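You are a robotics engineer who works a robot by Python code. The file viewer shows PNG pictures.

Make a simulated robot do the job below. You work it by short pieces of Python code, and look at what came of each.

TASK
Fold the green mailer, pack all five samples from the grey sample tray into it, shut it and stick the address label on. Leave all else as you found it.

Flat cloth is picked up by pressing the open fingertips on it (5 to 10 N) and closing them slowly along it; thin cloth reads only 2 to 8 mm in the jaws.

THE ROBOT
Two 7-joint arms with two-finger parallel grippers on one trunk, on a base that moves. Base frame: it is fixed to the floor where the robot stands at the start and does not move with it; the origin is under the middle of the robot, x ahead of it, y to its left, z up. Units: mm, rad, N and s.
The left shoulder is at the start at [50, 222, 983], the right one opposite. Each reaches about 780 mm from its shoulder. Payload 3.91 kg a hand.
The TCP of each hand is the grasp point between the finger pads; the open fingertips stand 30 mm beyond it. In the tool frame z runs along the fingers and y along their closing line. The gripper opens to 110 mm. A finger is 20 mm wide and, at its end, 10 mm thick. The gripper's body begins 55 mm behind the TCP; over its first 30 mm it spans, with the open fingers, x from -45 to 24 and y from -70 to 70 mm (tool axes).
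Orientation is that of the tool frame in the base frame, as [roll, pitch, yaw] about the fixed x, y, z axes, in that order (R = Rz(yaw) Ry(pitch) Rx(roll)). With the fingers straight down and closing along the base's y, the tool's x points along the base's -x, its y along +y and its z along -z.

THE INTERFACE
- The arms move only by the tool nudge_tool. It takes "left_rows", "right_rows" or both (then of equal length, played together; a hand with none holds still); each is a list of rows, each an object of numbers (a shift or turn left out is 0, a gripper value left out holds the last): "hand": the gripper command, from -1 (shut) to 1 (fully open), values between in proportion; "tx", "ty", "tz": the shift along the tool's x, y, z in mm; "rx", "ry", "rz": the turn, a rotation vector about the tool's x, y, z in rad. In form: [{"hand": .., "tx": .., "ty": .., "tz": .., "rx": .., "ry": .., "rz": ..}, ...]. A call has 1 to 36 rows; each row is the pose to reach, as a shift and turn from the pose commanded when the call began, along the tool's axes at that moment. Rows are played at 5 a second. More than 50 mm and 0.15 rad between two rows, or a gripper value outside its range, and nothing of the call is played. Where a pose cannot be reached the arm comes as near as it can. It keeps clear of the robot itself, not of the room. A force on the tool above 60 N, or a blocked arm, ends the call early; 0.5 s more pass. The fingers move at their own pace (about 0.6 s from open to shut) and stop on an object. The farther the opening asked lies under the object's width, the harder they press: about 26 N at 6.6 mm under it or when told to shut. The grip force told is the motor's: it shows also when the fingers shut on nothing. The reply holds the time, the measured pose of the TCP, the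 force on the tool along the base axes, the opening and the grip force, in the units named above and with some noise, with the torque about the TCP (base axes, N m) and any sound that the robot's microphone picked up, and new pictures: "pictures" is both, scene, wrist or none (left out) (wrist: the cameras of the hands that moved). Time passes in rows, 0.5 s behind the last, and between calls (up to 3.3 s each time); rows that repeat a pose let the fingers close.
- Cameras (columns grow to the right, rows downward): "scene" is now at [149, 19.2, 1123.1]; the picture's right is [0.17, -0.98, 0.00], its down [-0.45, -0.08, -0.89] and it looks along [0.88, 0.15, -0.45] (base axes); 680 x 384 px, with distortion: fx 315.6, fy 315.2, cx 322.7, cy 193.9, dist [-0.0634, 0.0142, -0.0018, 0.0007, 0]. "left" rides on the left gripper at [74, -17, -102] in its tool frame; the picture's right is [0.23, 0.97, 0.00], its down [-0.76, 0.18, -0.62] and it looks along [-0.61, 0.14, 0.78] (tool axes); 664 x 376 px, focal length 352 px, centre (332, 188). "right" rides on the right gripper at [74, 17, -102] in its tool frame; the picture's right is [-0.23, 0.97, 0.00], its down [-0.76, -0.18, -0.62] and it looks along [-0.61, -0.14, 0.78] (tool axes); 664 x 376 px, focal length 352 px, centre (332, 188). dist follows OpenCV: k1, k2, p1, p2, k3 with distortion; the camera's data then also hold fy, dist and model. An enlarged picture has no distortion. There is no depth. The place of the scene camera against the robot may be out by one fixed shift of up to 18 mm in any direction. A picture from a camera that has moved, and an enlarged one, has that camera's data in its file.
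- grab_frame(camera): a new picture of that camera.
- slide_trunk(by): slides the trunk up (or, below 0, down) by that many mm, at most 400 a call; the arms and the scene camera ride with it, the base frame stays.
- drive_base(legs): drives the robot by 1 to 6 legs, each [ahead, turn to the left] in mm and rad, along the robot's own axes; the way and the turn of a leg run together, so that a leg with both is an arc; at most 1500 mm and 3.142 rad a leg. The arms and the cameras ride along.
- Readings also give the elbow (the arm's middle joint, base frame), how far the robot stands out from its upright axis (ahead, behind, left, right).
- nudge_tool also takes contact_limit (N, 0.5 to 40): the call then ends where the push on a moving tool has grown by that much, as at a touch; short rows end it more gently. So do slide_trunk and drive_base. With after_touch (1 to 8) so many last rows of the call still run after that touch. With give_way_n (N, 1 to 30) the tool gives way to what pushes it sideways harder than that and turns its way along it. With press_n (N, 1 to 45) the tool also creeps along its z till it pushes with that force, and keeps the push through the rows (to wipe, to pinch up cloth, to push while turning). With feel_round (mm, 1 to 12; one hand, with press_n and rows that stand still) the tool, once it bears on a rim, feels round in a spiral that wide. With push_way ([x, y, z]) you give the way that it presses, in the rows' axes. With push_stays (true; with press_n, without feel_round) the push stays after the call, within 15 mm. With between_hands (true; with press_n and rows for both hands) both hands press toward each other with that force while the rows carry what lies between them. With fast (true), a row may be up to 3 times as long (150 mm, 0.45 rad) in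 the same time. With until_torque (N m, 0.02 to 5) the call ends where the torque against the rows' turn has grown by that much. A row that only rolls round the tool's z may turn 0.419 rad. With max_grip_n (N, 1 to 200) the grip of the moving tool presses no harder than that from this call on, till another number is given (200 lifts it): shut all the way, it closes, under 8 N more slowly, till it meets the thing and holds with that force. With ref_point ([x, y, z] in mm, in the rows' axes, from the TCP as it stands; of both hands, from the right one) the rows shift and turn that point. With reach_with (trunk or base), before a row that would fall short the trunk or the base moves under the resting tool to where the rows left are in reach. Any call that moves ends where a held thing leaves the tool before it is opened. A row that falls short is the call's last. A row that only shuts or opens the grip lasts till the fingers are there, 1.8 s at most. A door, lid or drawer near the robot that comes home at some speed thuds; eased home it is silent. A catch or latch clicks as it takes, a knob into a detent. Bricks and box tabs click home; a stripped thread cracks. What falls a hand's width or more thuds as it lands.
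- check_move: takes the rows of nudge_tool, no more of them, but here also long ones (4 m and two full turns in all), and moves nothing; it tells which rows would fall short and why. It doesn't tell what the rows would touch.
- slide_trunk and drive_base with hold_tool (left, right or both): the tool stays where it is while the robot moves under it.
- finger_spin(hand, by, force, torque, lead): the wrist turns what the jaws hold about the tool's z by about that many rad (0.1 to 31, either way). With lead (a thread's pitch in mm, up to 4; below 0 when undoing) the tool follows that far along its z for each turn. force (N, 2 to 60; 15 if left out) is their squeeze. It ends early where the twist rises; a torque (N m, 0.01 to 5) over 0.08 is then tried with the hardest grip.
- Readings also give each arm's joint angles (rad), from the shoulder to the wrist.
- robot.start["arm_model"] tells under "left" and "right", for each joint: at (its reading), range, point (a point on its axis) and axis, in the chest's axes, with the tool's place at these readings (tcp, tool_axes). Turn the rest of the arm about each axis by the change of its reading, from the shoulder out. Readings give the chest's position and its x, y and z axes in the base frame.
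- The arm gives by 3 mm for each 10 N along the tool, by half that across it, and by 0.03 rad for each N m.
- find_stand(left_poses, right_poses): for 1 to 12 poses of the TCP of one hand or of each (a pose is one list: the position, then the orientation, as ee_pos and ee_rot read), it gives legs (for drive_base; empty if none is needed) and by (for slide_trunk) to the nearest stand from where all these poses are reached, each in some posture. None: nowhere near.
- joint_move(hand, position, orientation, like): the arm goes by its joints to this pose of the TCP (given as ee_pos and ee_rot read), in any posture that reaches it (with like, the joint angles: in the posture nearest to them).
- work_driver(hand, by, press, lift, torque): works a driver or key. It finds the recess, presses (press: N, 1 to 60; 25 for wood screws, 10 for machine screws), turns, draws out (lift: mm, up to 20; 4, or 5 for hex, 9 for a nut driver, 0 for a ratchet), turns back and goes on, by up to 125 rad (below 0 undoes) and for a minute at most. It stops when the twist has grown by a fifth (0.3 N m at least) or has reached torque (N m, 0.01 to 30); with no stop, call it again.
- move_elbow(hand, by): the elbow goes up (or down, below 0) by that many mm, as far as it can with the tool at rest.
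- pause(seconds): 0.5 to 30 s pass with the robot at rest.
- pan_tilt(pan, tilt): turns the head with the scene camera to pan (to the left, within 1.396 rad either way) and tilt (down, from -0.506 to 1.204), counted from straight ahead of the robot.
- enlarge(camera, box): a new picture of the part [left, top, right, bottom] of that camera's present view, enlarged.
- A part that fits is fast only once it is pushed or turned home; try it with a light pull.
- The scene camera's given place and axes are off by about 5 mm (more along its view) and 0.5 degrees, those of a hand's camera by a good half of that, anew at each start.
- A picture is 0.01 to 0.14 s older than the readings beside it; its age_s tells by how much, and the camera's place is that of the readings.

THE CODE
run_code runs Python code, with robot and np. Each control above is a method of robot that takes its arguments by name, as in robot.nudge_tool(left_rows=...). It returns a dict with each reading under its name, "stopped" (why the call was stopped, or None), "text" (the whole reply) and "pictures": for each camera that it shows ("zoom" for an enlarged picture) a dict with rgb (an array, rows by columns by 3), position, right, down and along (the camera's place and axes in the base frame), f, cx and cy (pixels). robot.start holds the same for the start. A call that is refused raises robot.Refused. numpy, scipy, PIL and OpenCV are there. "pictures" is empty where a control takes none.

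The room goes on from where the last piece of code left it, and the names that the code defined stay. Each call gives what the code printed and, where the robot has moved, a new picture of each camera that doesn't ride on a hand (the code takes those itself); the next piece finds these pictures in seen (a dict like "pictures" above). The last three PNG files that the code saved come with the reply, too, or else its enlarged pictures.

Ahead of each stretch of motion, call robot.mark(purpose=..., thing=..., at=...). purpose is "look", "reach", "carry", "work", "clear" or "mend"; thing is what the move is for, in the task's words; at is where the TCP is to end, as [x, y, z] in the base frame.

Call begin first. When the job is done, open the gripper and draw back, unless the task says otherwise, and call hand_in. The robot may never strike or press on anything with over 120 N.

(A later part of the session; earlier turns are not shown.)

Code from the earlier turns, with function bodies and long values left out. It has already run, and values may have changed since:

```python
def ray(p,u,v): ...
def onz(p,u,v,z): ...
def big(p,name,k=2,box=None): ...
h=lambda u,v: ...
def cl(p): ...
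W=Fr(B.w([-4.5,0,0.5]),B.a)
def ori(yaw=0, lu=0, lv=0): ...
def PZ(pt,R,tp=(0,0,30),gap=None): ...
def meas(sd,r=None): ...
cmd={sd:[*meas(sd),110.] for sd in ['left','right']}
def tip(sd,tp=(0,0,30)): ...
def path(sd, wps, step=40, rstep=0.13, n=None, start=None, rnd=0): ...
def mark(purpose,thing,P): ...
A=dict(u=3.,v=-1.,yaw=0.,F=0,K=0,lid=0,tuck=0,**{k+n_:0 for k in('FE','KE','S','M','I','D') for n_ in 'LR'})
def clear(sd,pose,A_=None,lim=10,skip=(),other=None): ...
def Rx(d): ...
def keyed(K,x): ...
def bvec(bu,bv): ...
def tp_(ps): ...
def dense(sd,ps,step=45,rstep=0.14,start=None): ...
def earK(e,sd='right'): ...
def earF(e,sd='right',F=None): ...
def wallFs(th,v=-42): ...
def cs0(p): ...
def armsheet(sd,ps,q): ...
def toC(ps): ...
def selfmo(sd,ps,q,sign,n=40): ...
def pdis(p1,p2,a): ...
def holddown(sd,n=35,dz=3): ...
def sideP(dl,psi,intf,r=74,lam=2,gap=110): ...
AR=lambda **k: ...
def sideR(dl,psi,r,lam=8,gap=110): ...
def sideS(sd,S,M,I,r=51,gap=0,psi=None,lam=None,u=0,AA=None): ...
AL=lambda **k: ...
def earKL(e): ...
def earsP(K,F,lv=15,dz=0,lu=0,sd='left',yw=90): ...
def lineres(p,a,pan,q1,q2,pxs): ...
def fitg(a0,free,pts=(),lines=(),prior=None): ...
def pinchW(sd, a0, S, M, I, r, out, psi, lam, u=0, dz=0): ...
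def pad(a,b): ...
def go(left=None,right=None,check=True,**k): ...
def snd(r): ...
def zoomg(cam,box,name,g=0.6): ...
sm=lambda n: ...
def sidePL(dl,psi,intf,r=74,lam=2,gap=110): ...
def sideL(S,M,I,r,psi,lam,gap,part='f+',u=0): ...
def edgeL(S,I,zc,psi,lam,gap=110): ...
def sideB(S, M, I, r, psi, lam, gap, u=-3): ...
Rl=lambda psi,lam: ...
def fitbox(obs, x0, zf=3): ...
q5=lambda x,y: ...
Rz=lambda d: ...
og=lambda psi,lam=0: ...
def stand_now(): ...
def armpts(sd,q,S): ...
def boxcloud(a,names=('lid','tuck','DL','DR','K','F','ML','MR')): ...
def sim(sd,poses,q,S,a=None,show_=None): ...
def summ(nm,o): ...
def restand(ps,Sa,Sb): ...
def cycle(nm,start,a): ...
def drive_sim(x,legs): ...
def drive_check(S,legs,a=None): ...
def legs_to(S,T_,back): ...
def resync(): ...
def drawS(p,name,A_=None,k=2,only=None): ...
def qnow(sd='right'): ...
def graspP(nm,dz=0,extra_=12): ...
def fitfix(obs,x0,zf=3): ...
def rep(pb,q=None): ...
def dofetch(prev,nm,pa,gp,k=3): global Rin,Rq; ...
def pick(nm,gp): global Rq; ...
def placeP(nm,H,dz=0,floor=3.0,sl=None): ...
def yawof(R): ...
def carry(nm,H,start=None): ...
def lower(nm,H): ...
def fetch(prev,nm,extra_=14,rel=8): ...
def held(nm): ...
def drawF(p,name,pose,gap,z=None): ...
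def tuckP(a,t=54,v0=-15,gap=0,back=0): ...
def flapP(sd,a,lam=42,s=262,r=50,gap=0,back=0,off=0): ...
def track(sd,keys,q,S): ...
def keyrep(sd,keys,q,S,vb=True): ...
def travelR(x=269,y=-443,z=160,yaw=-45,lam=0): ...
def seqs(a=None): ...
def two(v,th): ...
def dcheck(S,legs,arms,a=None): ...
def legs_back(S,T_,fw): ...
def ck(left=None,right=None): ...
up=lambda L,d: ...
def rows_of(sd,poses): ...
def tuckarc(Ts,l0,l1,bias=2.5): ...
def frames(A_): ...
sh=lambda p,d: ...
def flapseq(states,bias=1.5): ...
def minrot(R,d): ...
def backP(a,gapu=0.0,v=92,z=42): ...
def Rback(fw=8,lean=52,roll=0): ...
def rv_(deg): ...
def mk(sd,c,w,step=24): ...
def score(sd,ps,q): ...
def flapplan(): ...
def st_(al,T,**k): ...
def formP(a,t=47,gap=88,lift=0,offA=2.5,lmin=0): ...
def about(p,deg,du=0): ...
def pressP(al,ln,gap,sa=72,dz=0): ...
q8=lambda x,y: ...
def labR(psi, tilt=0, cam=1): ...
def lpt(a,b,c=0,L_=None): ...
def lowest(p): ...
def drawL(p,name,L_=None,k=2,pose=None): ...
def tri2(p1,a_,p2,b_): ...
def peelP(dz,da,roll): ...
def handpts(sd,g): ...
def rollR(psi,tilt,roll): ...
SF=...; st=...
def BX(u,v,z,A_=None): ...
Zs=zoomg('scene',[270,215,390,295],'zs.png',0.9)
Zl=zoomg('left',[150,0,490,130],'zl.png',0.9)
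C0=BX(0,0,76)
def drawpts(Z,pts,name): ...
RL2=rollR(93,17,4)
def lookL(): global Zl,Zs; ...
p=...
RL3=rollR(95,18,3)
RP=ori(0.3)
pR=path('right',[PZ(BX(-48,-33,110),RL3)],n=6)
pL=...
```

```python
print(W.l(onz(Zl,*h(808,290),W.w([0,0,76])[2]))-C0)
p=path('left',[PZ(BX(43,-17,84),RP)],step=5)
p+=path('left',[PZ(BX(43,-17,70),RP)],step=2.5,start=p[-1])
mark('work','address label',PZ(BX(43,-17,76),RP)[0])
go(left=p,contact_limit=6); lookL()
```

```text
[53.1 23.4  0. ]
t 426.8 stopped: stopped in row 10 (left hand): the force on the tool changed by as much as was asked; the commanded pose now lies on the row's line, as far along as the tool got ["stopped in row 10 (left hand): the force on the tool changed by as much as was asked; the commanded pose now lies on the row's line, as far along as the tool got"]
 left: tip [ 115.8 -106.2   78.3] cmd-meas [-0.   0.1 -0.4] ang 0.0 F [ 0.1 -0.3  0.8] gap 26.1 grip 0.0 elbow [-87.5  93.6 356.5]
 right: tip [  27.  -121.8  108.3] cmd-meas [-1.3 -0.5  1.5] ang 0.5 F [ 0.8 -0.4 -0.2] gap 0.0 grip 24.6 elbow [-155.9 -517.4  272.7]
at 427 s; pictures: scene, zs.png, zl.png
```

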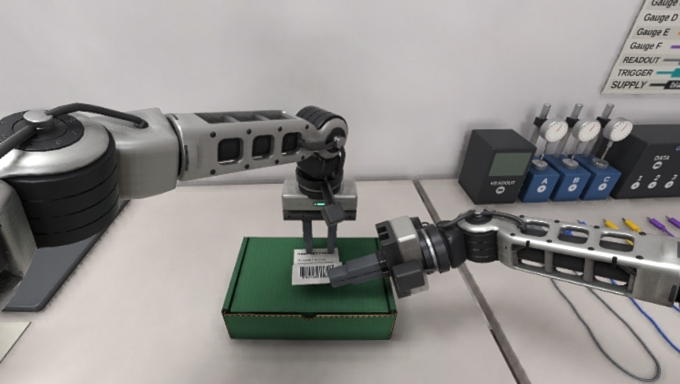

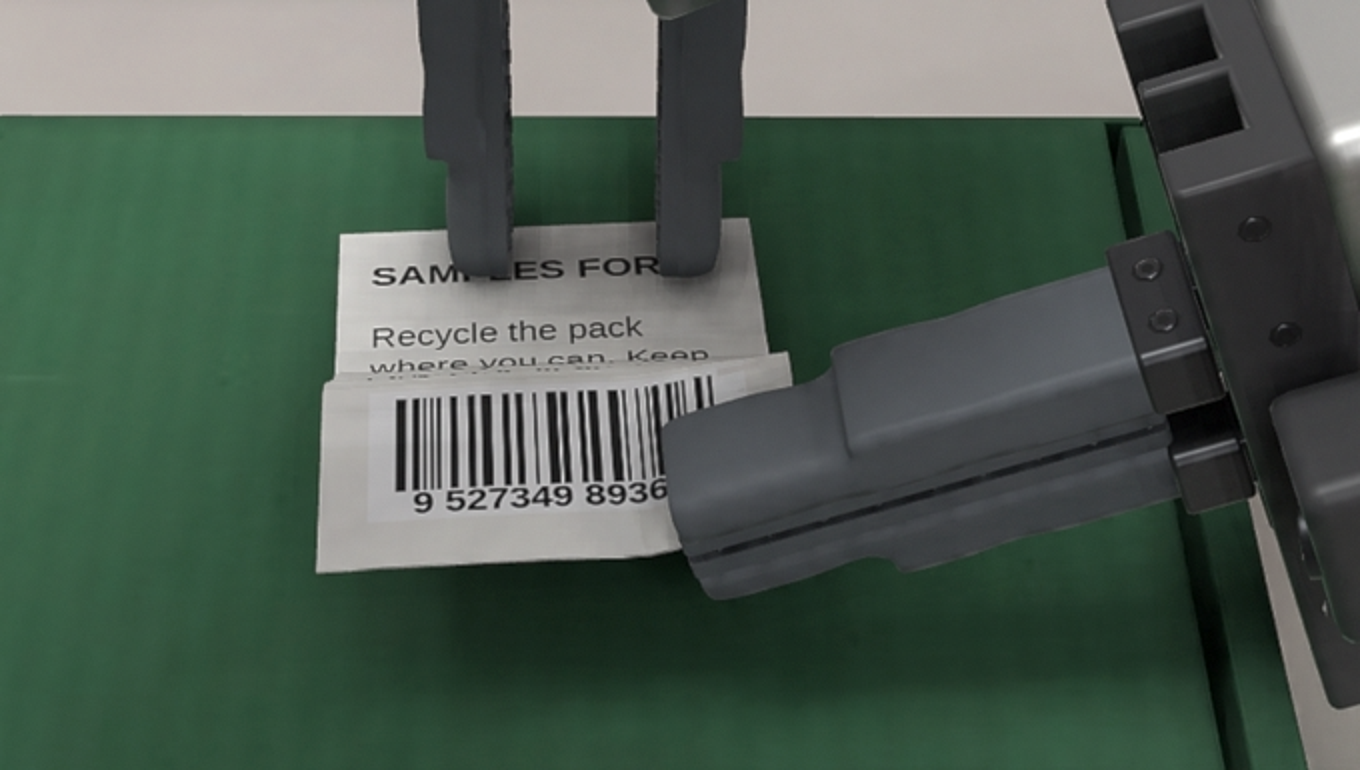

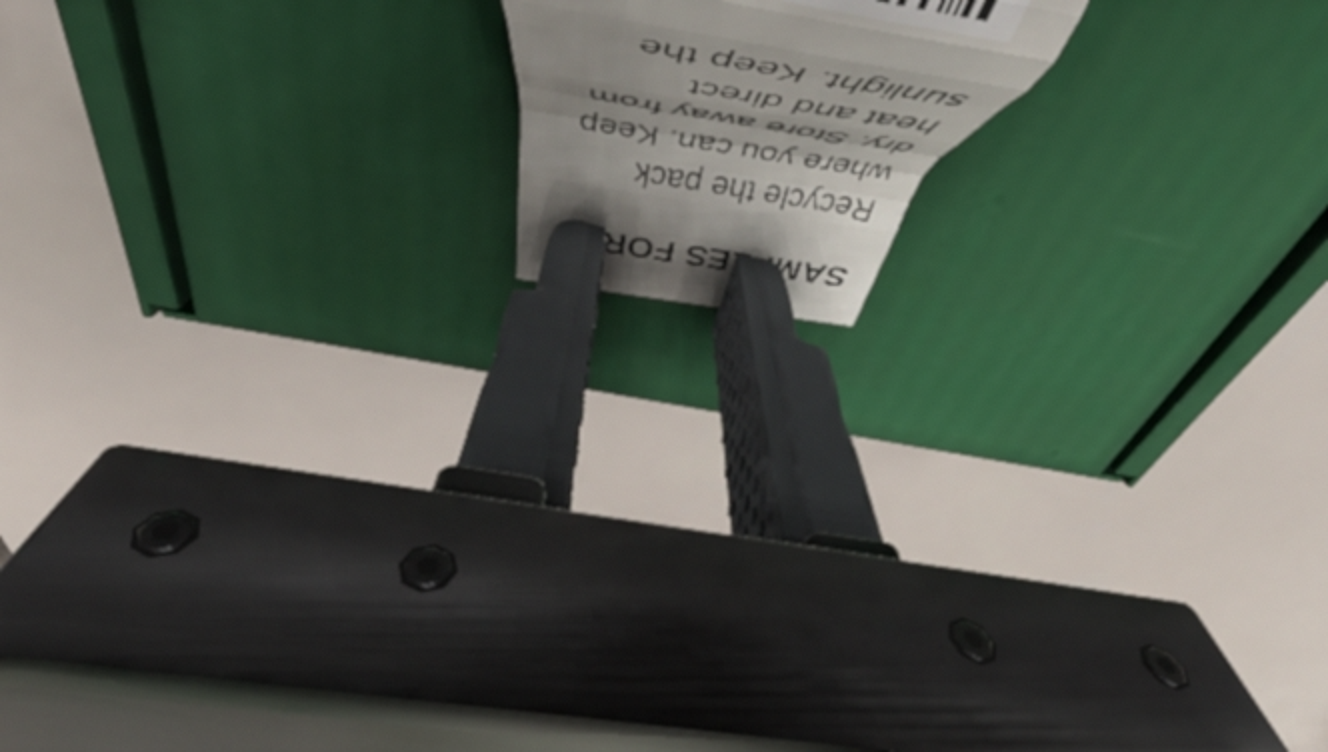

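```python
HOLD=False
P0=cmd['right'][0].copy()
RH=rollR(92,27,0)
p=[(P0,RL3,12),(P0,RL3,14)]
p+=path('right',[PZ(BX(-48,-68,108),RL3,gap=14),PZ(BX(-32,-93,97),RH,gap=0)],n=6,start=p[-1],rnd=0.3)
for q in p: print((q[0]+q[1]@[0,0,30]-C0).round(),round(q[2]),clear('right',q,A,other=cmd['left']))
print(clear('right',PZ(BX(-30,-93,84),RH,gap=0),A,other=PZ(BX(-58,-15,77),RP,gap=26)))
mark('clear','address label',p[-1][0])
go(right=p); lookL()
```

```text
[-48. -33.  34.] 12 ['body-FER 9', 'body-SR 5', 'body-MR 5']
[-48. -33.  34.] 14 ['body-FER 9', 'body-SR 5', 'body-MR 5']
[-48. -48.  33.] 14 []
[-47. -61.  32.] 14 []
[-45. -72.  30.] 12 []
[-41. -79.  27.] 8 []
[-36. -86.  24.] 4 []
[-32. -93.  21.] 0 []
['f+-lid 2', 'f+-MR 9', 'f+-IR 9', 'f+-DR 9']
t 429.5 stopped: None []
 left: tip [ 117.  -106.8   79.2] cmd-meas [-1.1  0.8 -1.3] ang 0.4 F [-0.1  0.4  2.9] gap 26.1 grip 0.0 elbow [-87.7  92.6 352.6]
 right: tip [  43.  -182.4   97.1] cmd-meas [-1.   0.3 -0.1] ang 0.4 F [-1.6  0.1  0.6] gap 0.8 grip 25.6 elbow [-169.6 -538.4  291.5]
at 429 s; pictures: scene, zs.png, zl.png
```

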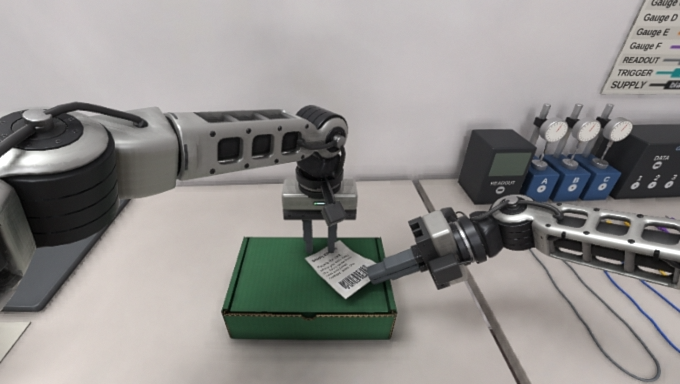

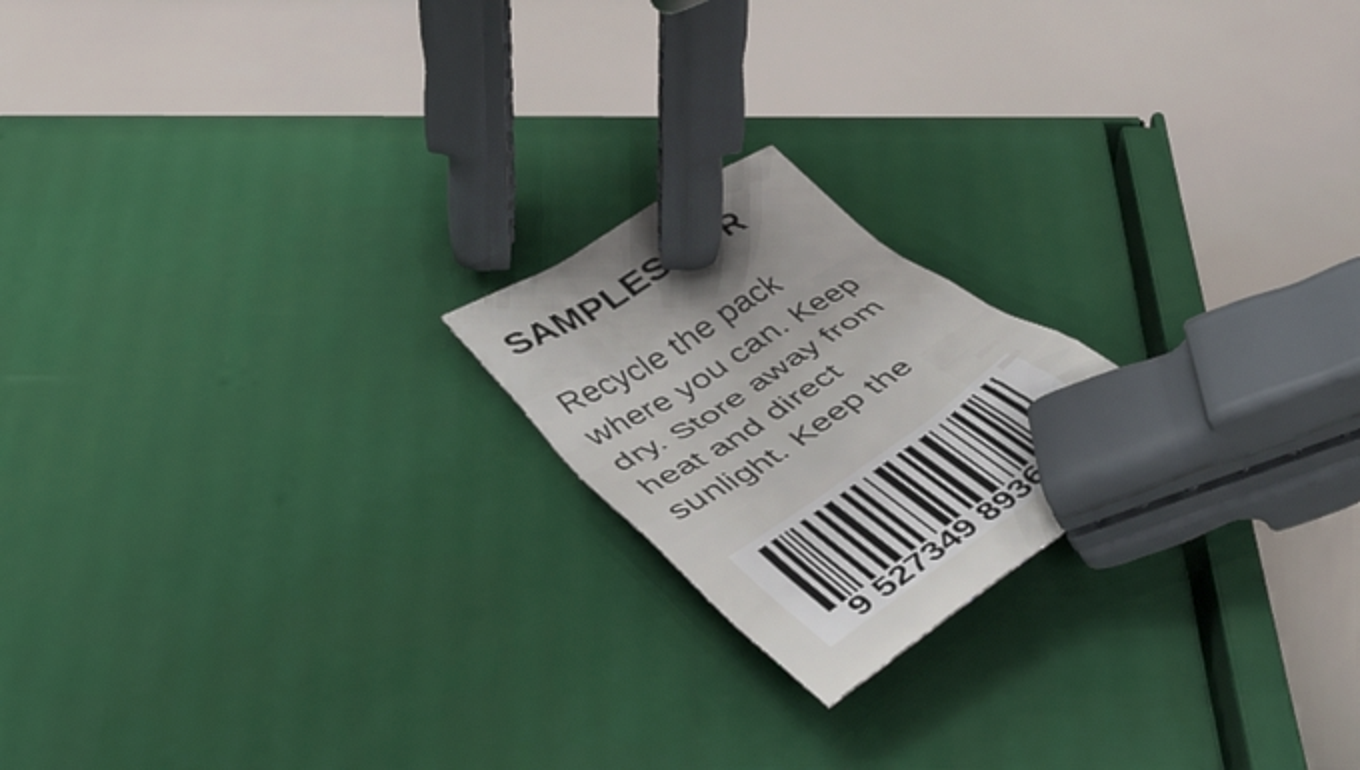

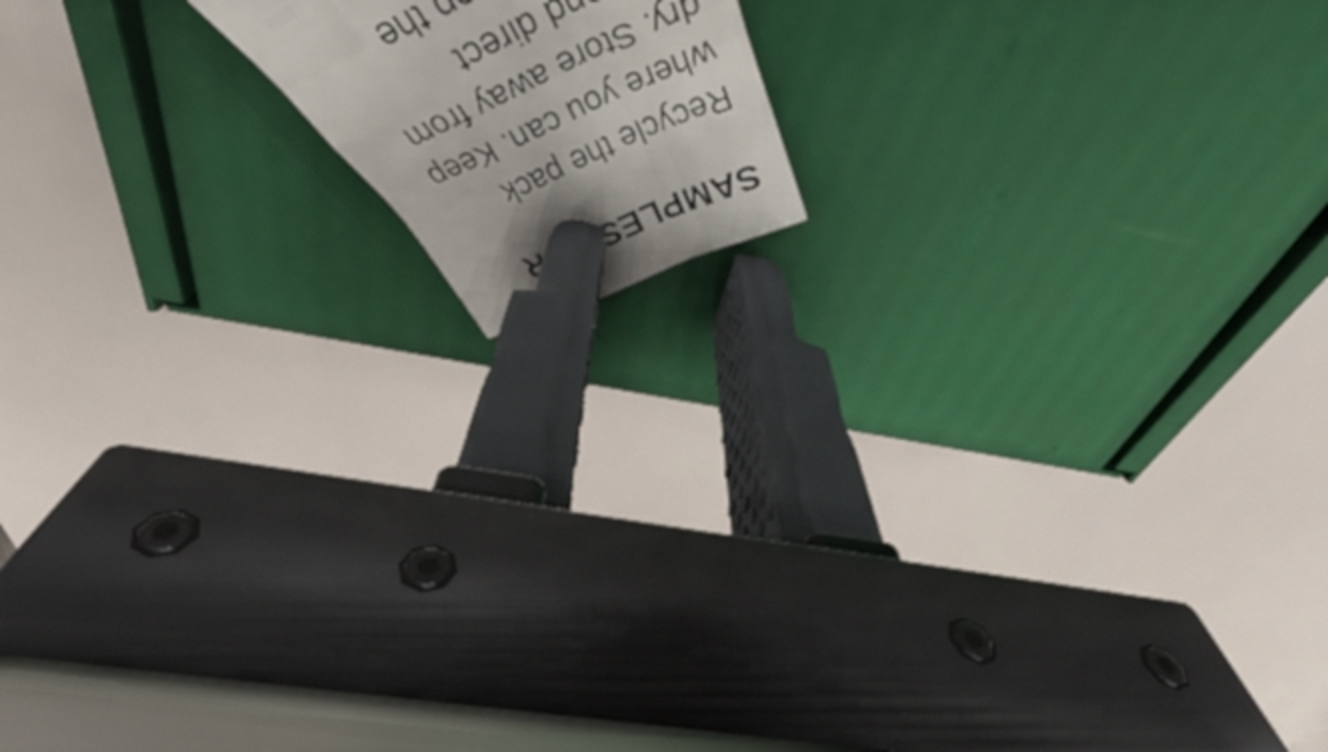

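```python
Zr=zoomg('right',[220,0,460,150],'zr.png',0.7)
Z3=zoomg('scene',[315,232,355,262],'z3.png',0.8)
Z4=zoomg('left',[230,60,430,190],'z4.png',0.8)
zc=W.w([0,0,77])[2]
for nm,a in [('BL',(806,218)),('BR',(490,338))]: print(nm,(W.l(onz(Zl,*h(*a),zc))-C0).round(1))
for nm,a in [('BL',(443+24,317)),('BR',(772+24,146)),('FL',(830+24,708))]: print(nm,(W.l(onz(Zs,*h(*a),zc))-C0).round(1))
print(tri2(Zs,(443+24,317),Zl,(806,218))[0]-C0,tri2(Zs,(772+24,146),Zl,(490,338))[0]-C0)
print(st['text'])
```

```text
BL [25.8  8.9  1. ]
BR [ 70.7 -51.7   1. ]
BL [24.1  8.   1. ]
BR [ 68.7 -52.7   1. ]
FL [-58.2 -55.9   1. ]
[25.7  8.1 -0.7] [ 76.6 -53.3  -6.4]
time: 429.5
left_ee_pos: [892.9, -81.9, 968.2]
left_ee_rot: [3.141, 0.007, -2.826]
left_contact_force: [-0.2, 0.4, 2.9]
left_wrist_torque: [-0.01, -0.08, 0.03]
left_finger_gap: 26.1
left_grasp_force: 0.0
left_joint angles: [1.649, -0.019, -1.909, 0.874, -1.292, 1.36, -2.293]
left_elbow: [637.4, 45.7, 1211.6]
right_ee_pos: [854.7, -201.6, 969.7]
right_ee_rot: [-2.041, 0.006, 0.342]
right_contact_force: [-1.5, -0.4, 0.6]
right_wrist_torque: [0.04, 0.07, 0.1]
right_finger_gap: 0.8
right_grasp_force: 25.6
right_joint angles: [1.377, 0.845, -1.749, 1.503, -0.457, 0.845, -0.026]
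right_elbow: [751.7, -580.3, 1150.5]
right joints allow a turn about the tool's z of: [3.491, -3.316]
trunk travel left (down, up): [-437.0, 45.0]
robot x, y, heading: [370.0, -250.4, 0.316]
stands out: [596.0, 293.0, 293.0, 498.0]
chest position: [370.6, -250.3, 1195.8]
chest axes: [[0.95, 0.3121, 0.0003], [-0.3121, 0.95, 0.0001], [-0.0003, -0.0002, 1.0]]
head pan, tilt: [0.0, 0.602]
at 429 s; pictures: zr.png, z3.png, z4.png
```

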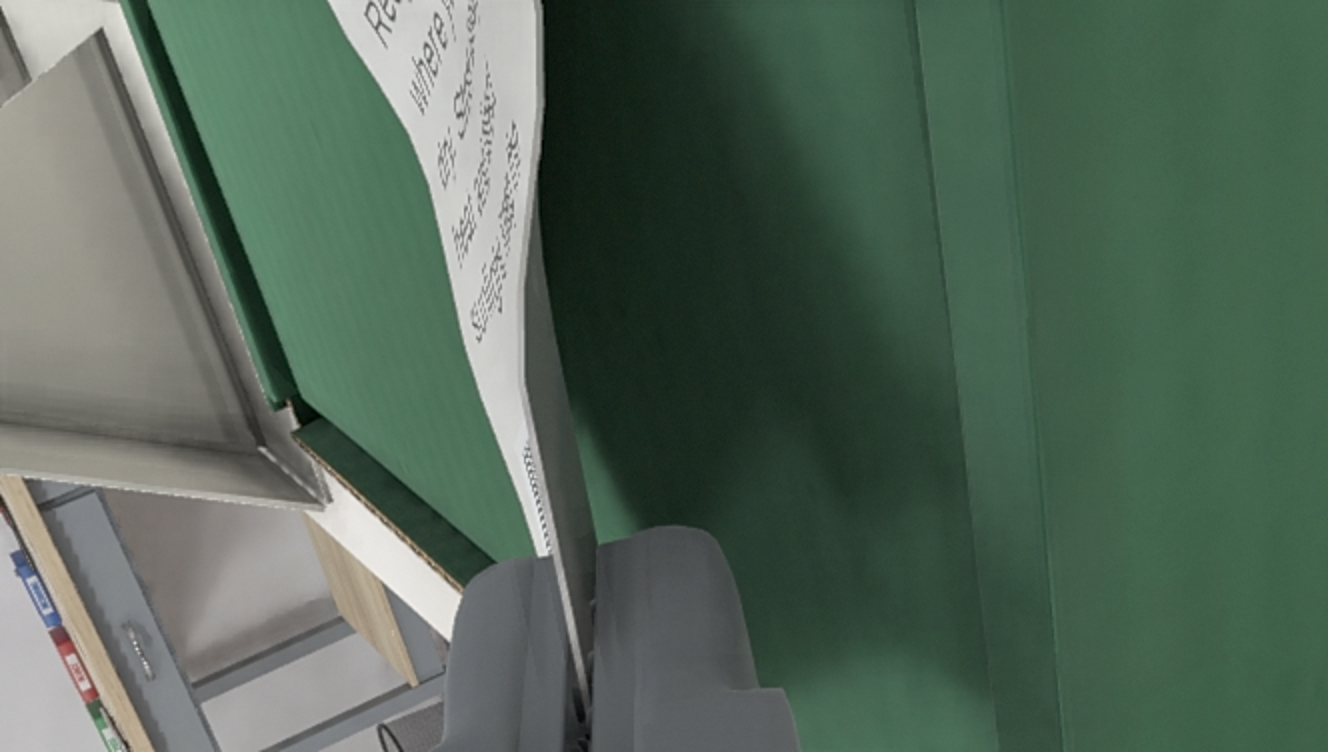

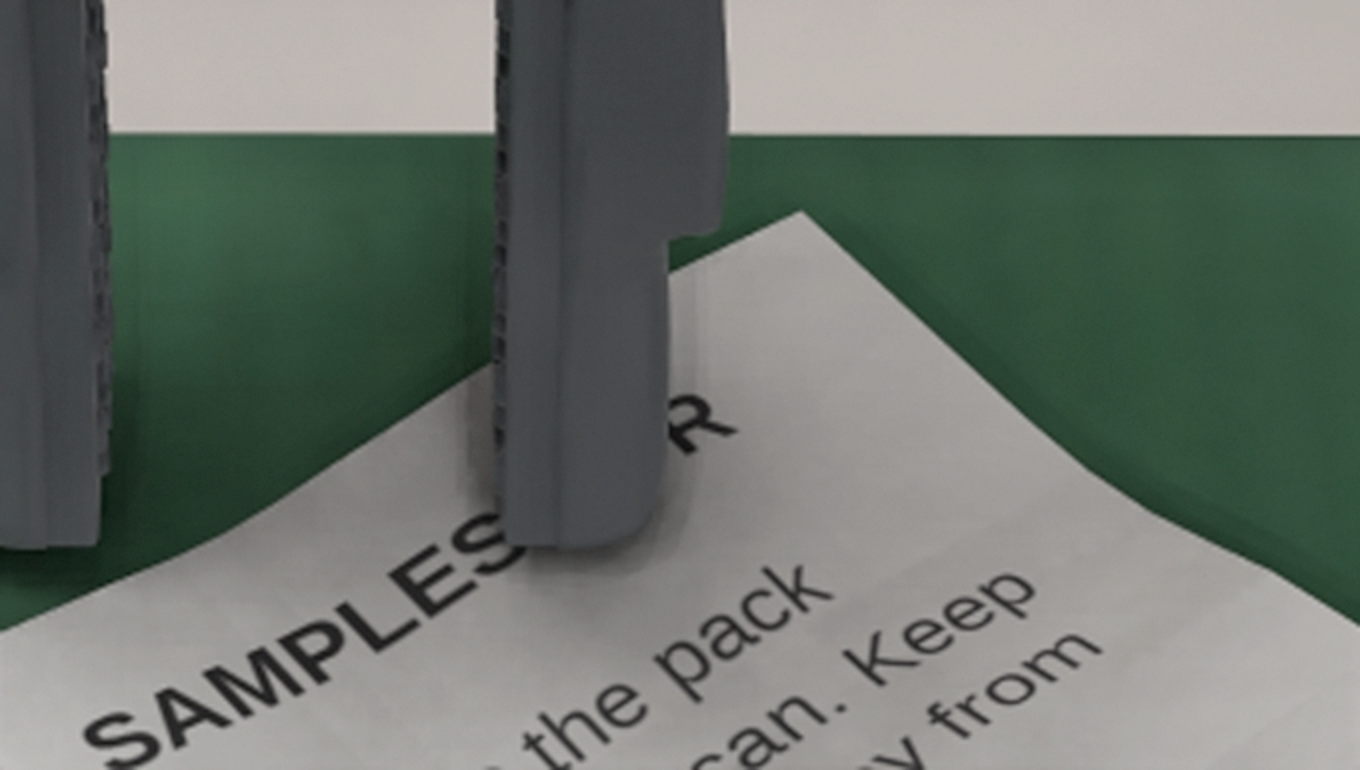

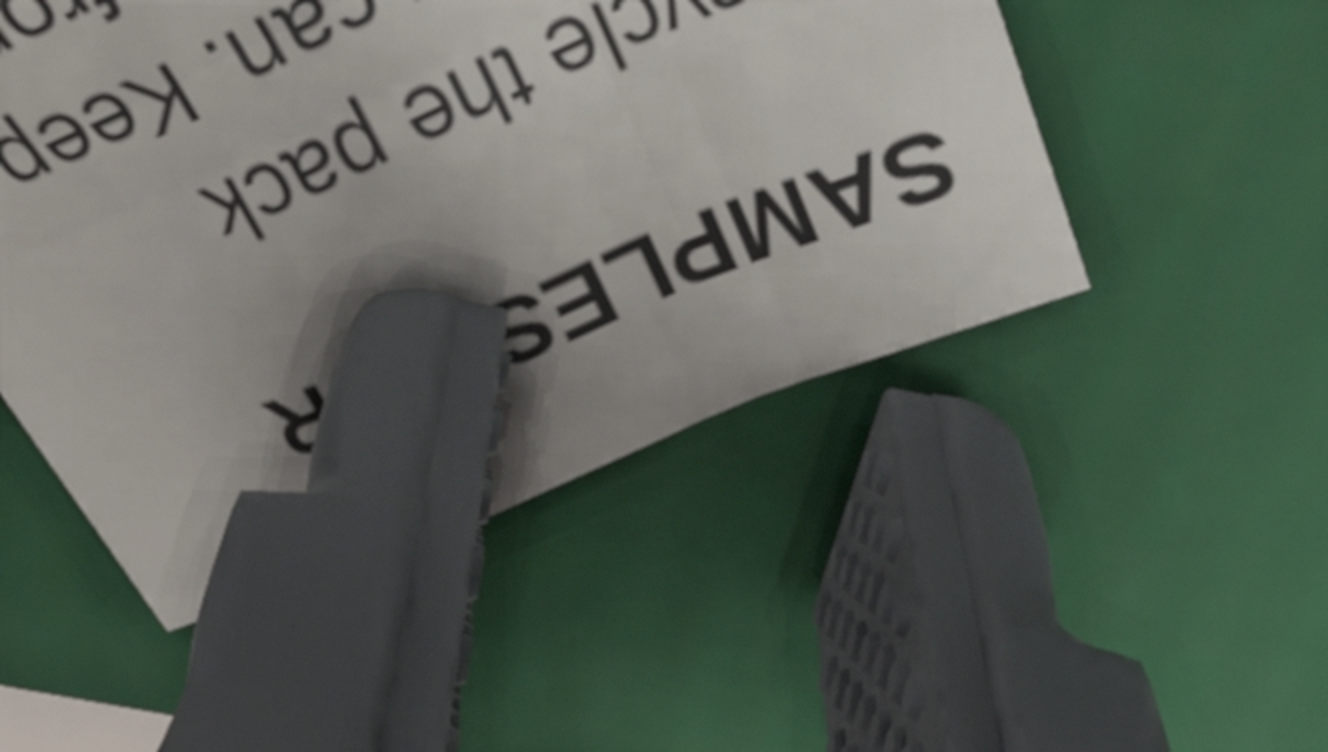

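```python
p=path('left',[PZ(BX(42,-17,103),RP)],n=3)
mark('mend','address label',p[-1][0])
go(left=p); lookL()
Zr=zoomg('right',[220,0,460,150],'zr.png',0.7)
```

```text
t 431.0 stopped: None []
 left: tip [ 116.6 -105.6  103.4] cmd-meas [-0.9 -0.1 -0.4] ang 0.3 F [-0.2  0.1  0.4] gap 26.1 grip 0.0 elbow [-84.2  93.7 363.8]
 right: tip [  43.6 -182.6   97.2] cmd-meas [-1.5  0.4 -0.3] ang 0.5 F [ 0.4 -0.  -0.5] gap 0.4 grip 25.6 elbow [-169.6 -538.4  291.5]
at 431 s; pictures: scene, zs.png, zl.png, zr.png
```

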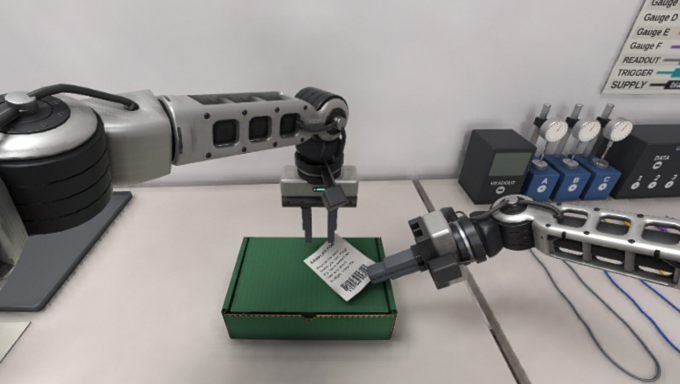

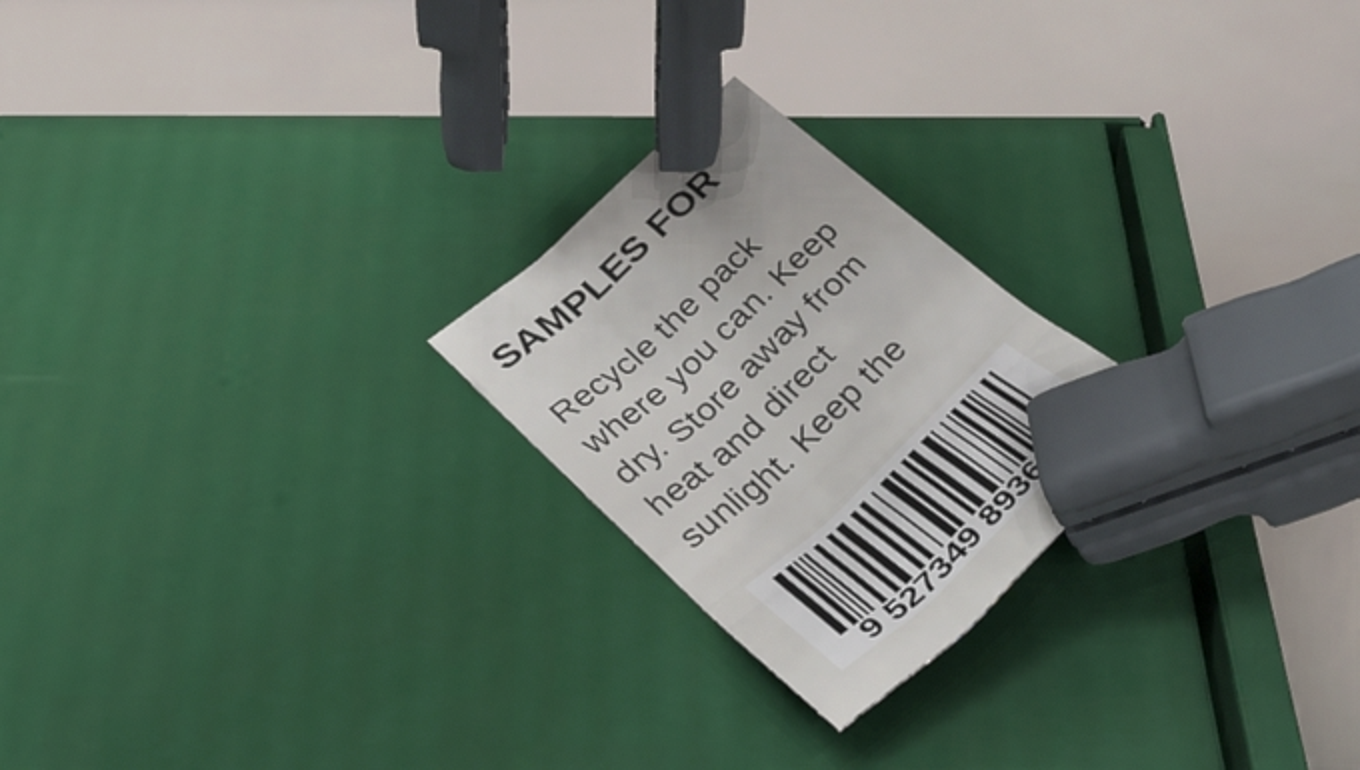

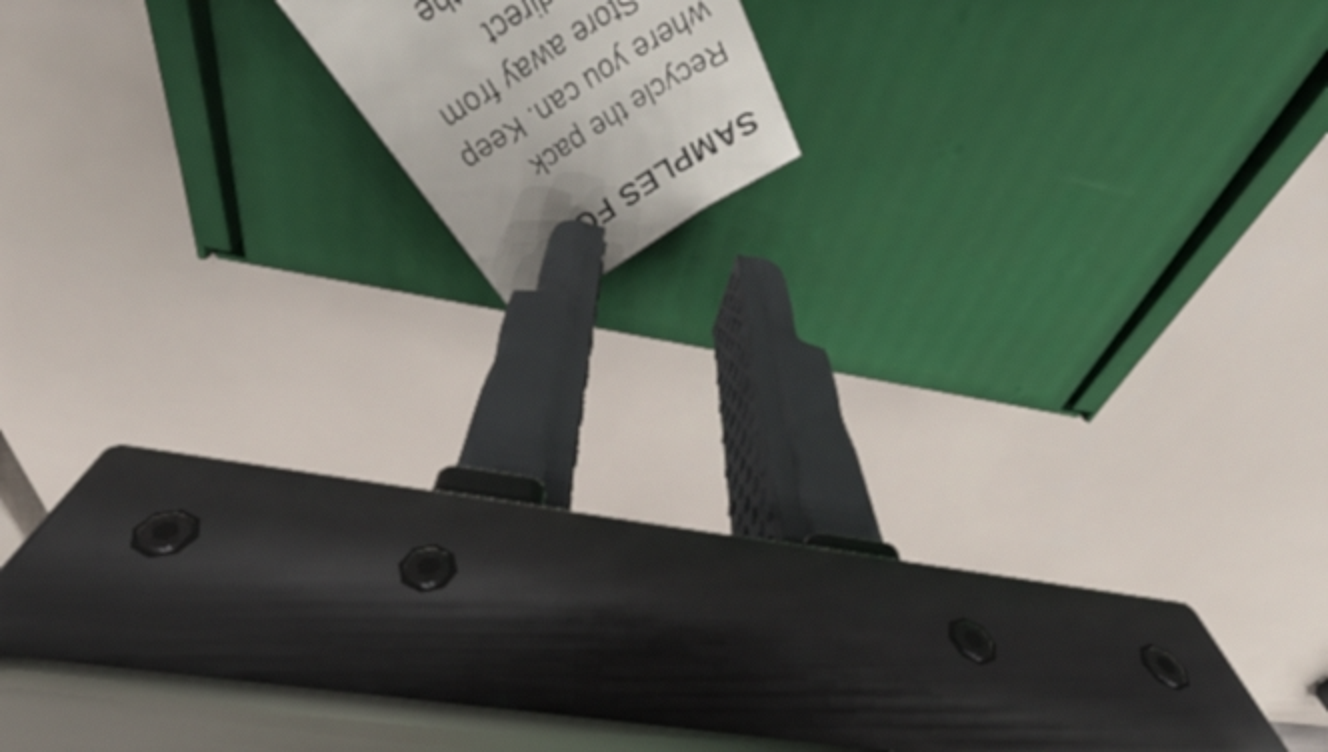

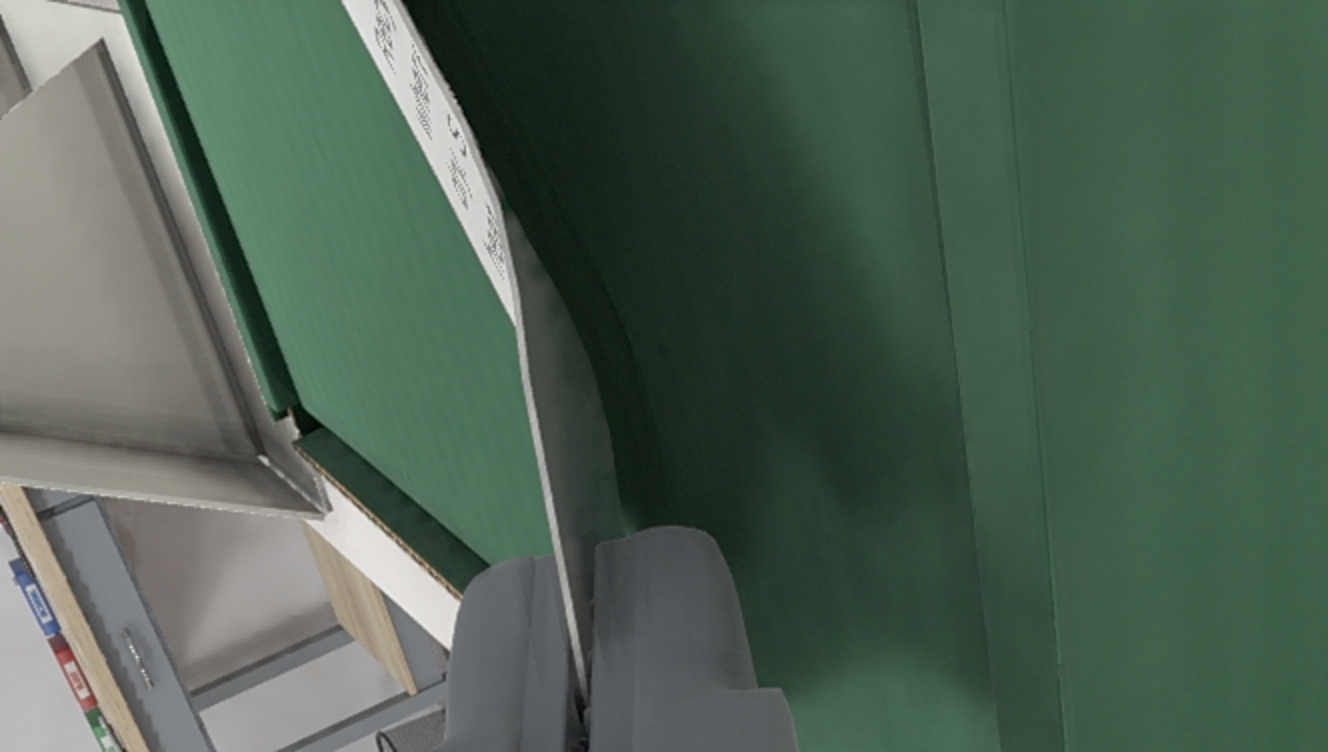

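```python
BLp=W.l(onz(Zs,*h(428+24,341),zc))-C0; FLp=W.l(onz(Zs,*h(840+24,732),zc))-C0
print(BLp,FLp,tri2(Zs,(428+24,341),Zl,(801,155))[0]-C0,np.linalg.norm(BLp-FLp),np.degrees(np.arctan2(*(BLp-FLp)[1::-1])))
Pm,Rm=meas('right')
yl=np.degrees(np.arctan2(*(BLp-FLp)[1::-1]))
tp_=tip('right')-C0
print('tip in label frame (from FL)',Rz(-yl)@(tp_-FLp))
for tilt,zz,roll in [(27,97,0),(22,100,0),(20,102,0),(18,104,0),(20,102,-8),(16,104,-8),(14,106,-8)]:
    R=rollR(92-yl,tilt,roll); p=PZ(BX(-53,-33,zz),R,gap=16)
    print(tilt,zz,roll,clear('right',p,A,lim=15,other=PZ(BX(40,-17,77),RP,gap=36)))
    summ('r',sim('right',path('right',[p]),qnow('right'),SF,A))
```

```text
[18.4 10.5  1. ] [-62.5 -57.1   1. ] [20.6 10.6 -1.3] 105.38009528188412 39.866943888442805
tip in label frame (from FL) [  1.6 -48.9  20.2]
27 97 0 ['f+-lid 9', 'f+-tuck 15', 'body-other 30']
r          err   0.2 sheet  508 box  115 hbox   11 lim 0.20 zmin  147 elbow [-141. -502.  373.] q [1.8, 0.68, -2.37, 2.14, -0.4, -0.51, 0.49]
22 100 0 ['f+-lid 11', 'body-F 12', 'body-FER 12']
r          err   0.2 sheet  509 box  111 hbox   13 lim 0.38 zmin  133 elbow [-160. -530.  322.] q [1.57, 0.8, -2.15, 2.14, -0.44, -0.48, 0.32]
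20 102 0 ['f+-lid 13', 'body-F 11', 'body-FER 11', 'body-SR 14']
r          err   0.1 sheet  509 box  109 hbox   12 lim 0.38 zmin  127 elbow [-170. -538.  302.] q [1.47, 0.85, -2.05, 2.13, -0.45, -0.45, 0.25]
18 104 0 ['f+-lid 15', 'body-F 10', 'body-FER 10', 'body-SR 14']
r          err   0.1 sheet  509 box  108 hbox   11 lim 0.39 zmin  122 elbow [-181. -544.  281.] q [1.35, 0.88, -1.93, 2.13, -0.46, -0.43, 0.18]
20 102 -8 ['f+-lid 12', 'body-F 9', 'body-FER 10', 'body-SR 10', 'body-MR 13']
r          err   0.1 sheet  508 box  109 hbox   10 lim 0.38 zmin  127 elbow [-165. -534.  312.] q [1.52, 0.83, -2.11, 2.13, -0.5, -0.47, 0.2]
16 104 -8 ['f+-F 15', 'f+-lid 14', 'body-F 6', 'body-FER 7', 'body-SR 7', 'body-MR 11', 'body-IR 13']
r          err   0.0 sheet  508 box  105 hbox    8 lim 0.39 zmin  115 elbow [-188. -547.  268.] q [1.27, 0.89, -1.86, 2.12, -0.53, -0.41, 0.06]
14 106 -8 ['body-F 5', 'body-FER 5', 'body-SR 6', 'body-MR 10', 'body-IR 12']
r          err   0.0 sheet  509 box  103 hbox    6 lim 0.40 zmin  109 elbow [-201. -551.  247.] q [1.13, 0.91, -1.73, 2.11, -0.53, -0.38, -0.01]
at 431 s; pictures: none, as the robot has not moved
```

```python
RL4=rollR(53,20,0)
p=path('right',[PZ(BX(-44,-62,105),rollR(72,24,0)),PZ(BX(-50,-32,102),RL4)],n=8,rnd=1)
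for q in p: print(clear('right',q,A,other=cmd['left']),end=' ')
mark('mend','address label',p[-1][0])
go(right=p); lookL()
```

```text
[] [] [] [] [] [] [] ['body-F 7', 'body-FER 7'] t 433.1 stopped: None []
 left: tip [ 116.6 -105.7  103.5] cmd-meas [-1.   0.  -0.5] ang 0.3 F [-0.6  0.3 -0.4] gap 26.1 grip 0.0 elbow [-84.2  93.7 363.8]
 right: tip [  25.2 -122.1  100.3] cmd-meas [-1.5  0.7  1.5] ang 0.5 F [-0.9 -0.5  0.1] gap 0.4 grip 26.2 elbow [-167.3 -533.8  306.4]
at 433 s; pictures: scene, zs.png, zl.png
```

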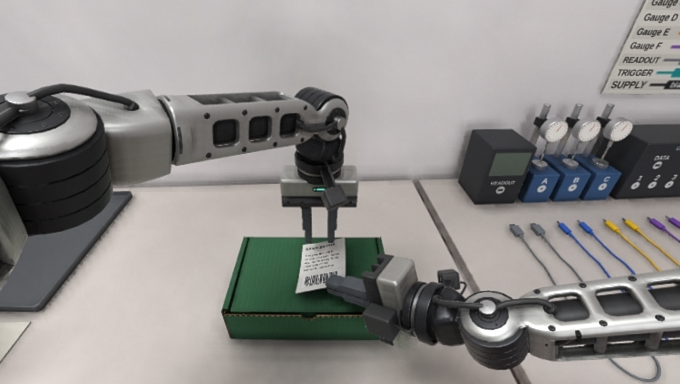

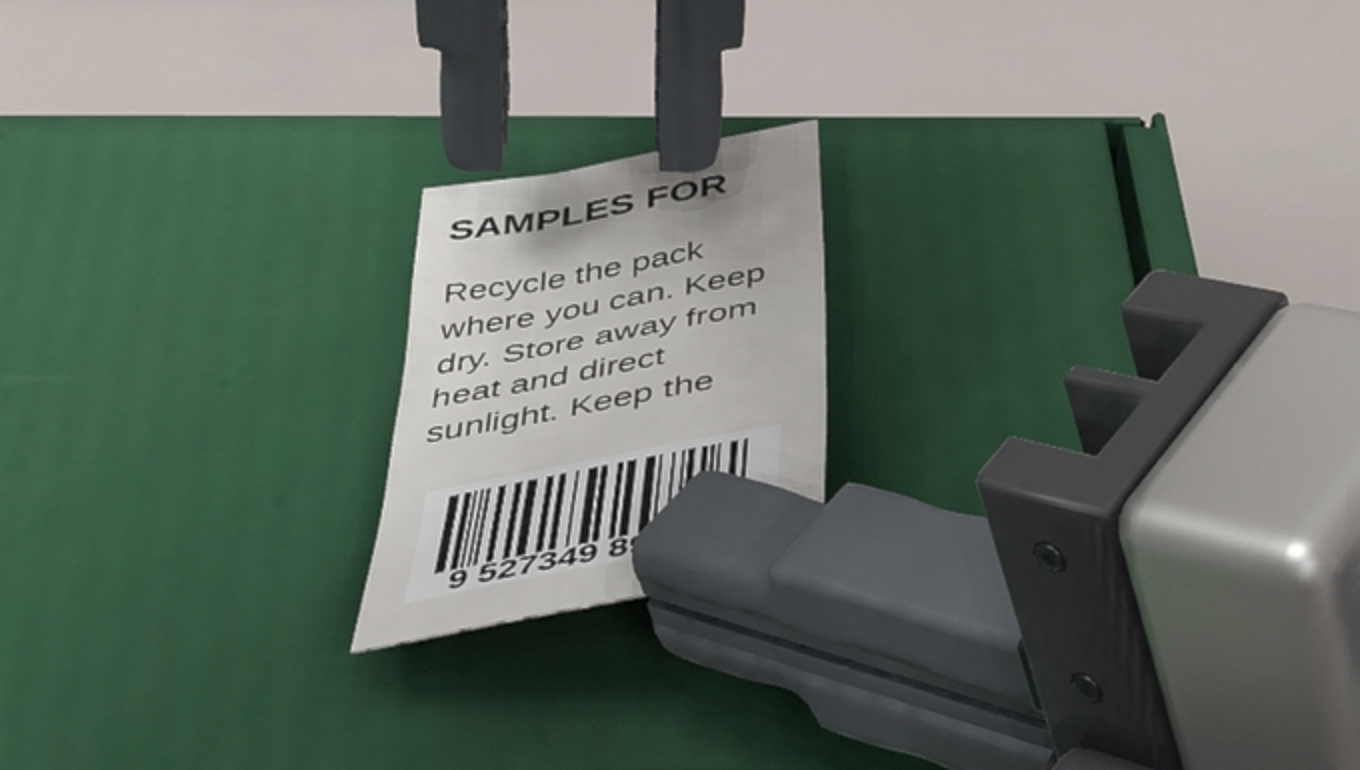

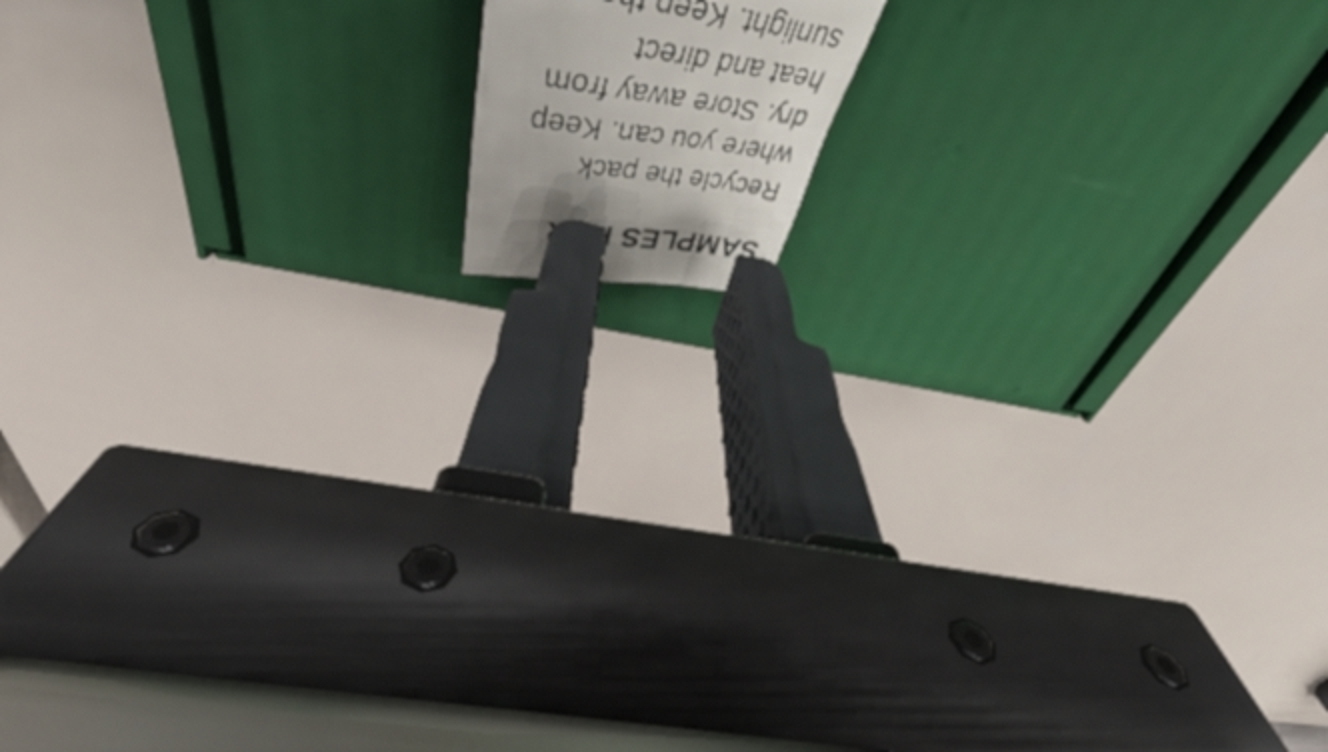

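```python
print(W.l(onz(Zs,*h(423+24,188),zc))-C0)
p=path('left',[PZ(BX(43,-22,82),RP)],n=4)
mark('work','address label',PZ(BX(43,-22,77),RP)[0])
go(left=p,quiet=True)
r=go(left=[p[-1]]*6,press_n=12,push_stays=True); print(r['text'][:600]); lookL()
```

```text
[56.9 13.1  1. ]
t 435.6 stopped: None []
 left: tip [ 117.2 -109.6   76.8] cmd-meas [ 1.5 -0.1 -5.5] ang 0.0 F [-3.7  0.3 12.3] gap 25.9 grip 0.0 elbow [-86.2  88.7 348.6]
 right: tip [  26.2 -121.5  102. ] cmd-meas [-2.4 -0.  -0.2] ang 0.8 F [ 2.8  0.3 -1.3] gap 0.2 grip 25.9 elbow [-168.9 -535.1  304.7]
time: 435.6
left_ee_pos: [894.1, -84.4, 965.8]
left_ee_rot: [-3.14, 0.002, -2.823]
left_contact_force: [-3.6, -0.8, 12.3]
left_mean force: [-1.55, 0.0, 6.49]
left_still pressing with: 12
left_wrist_torque: [0.06, 0.09, -0.01]
left_finger_gap: 25.9
left_grasp_force: 0.0
left_joint angles: [1.634, -0.042, -1.902, 0.836, -1.297, 1.368, -2.3]
left_elbow: [640.0, 42.4, 1207.6]
right_ee_pos: [801.6, -149.9, 971.5]
right_ee_rot: [-1.93, -0.005, -0.343]
right_contact_force: [2.6, 1.1, -1.3]
right_mean force: [2.11, 0.54, -1.05]
right_wrist_torque: [0.02, 0.04, -0.05]
right_finger_gap: 0.2
right_grasp_
at 436 s; pictures: scene, zs.png, zl.png
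```

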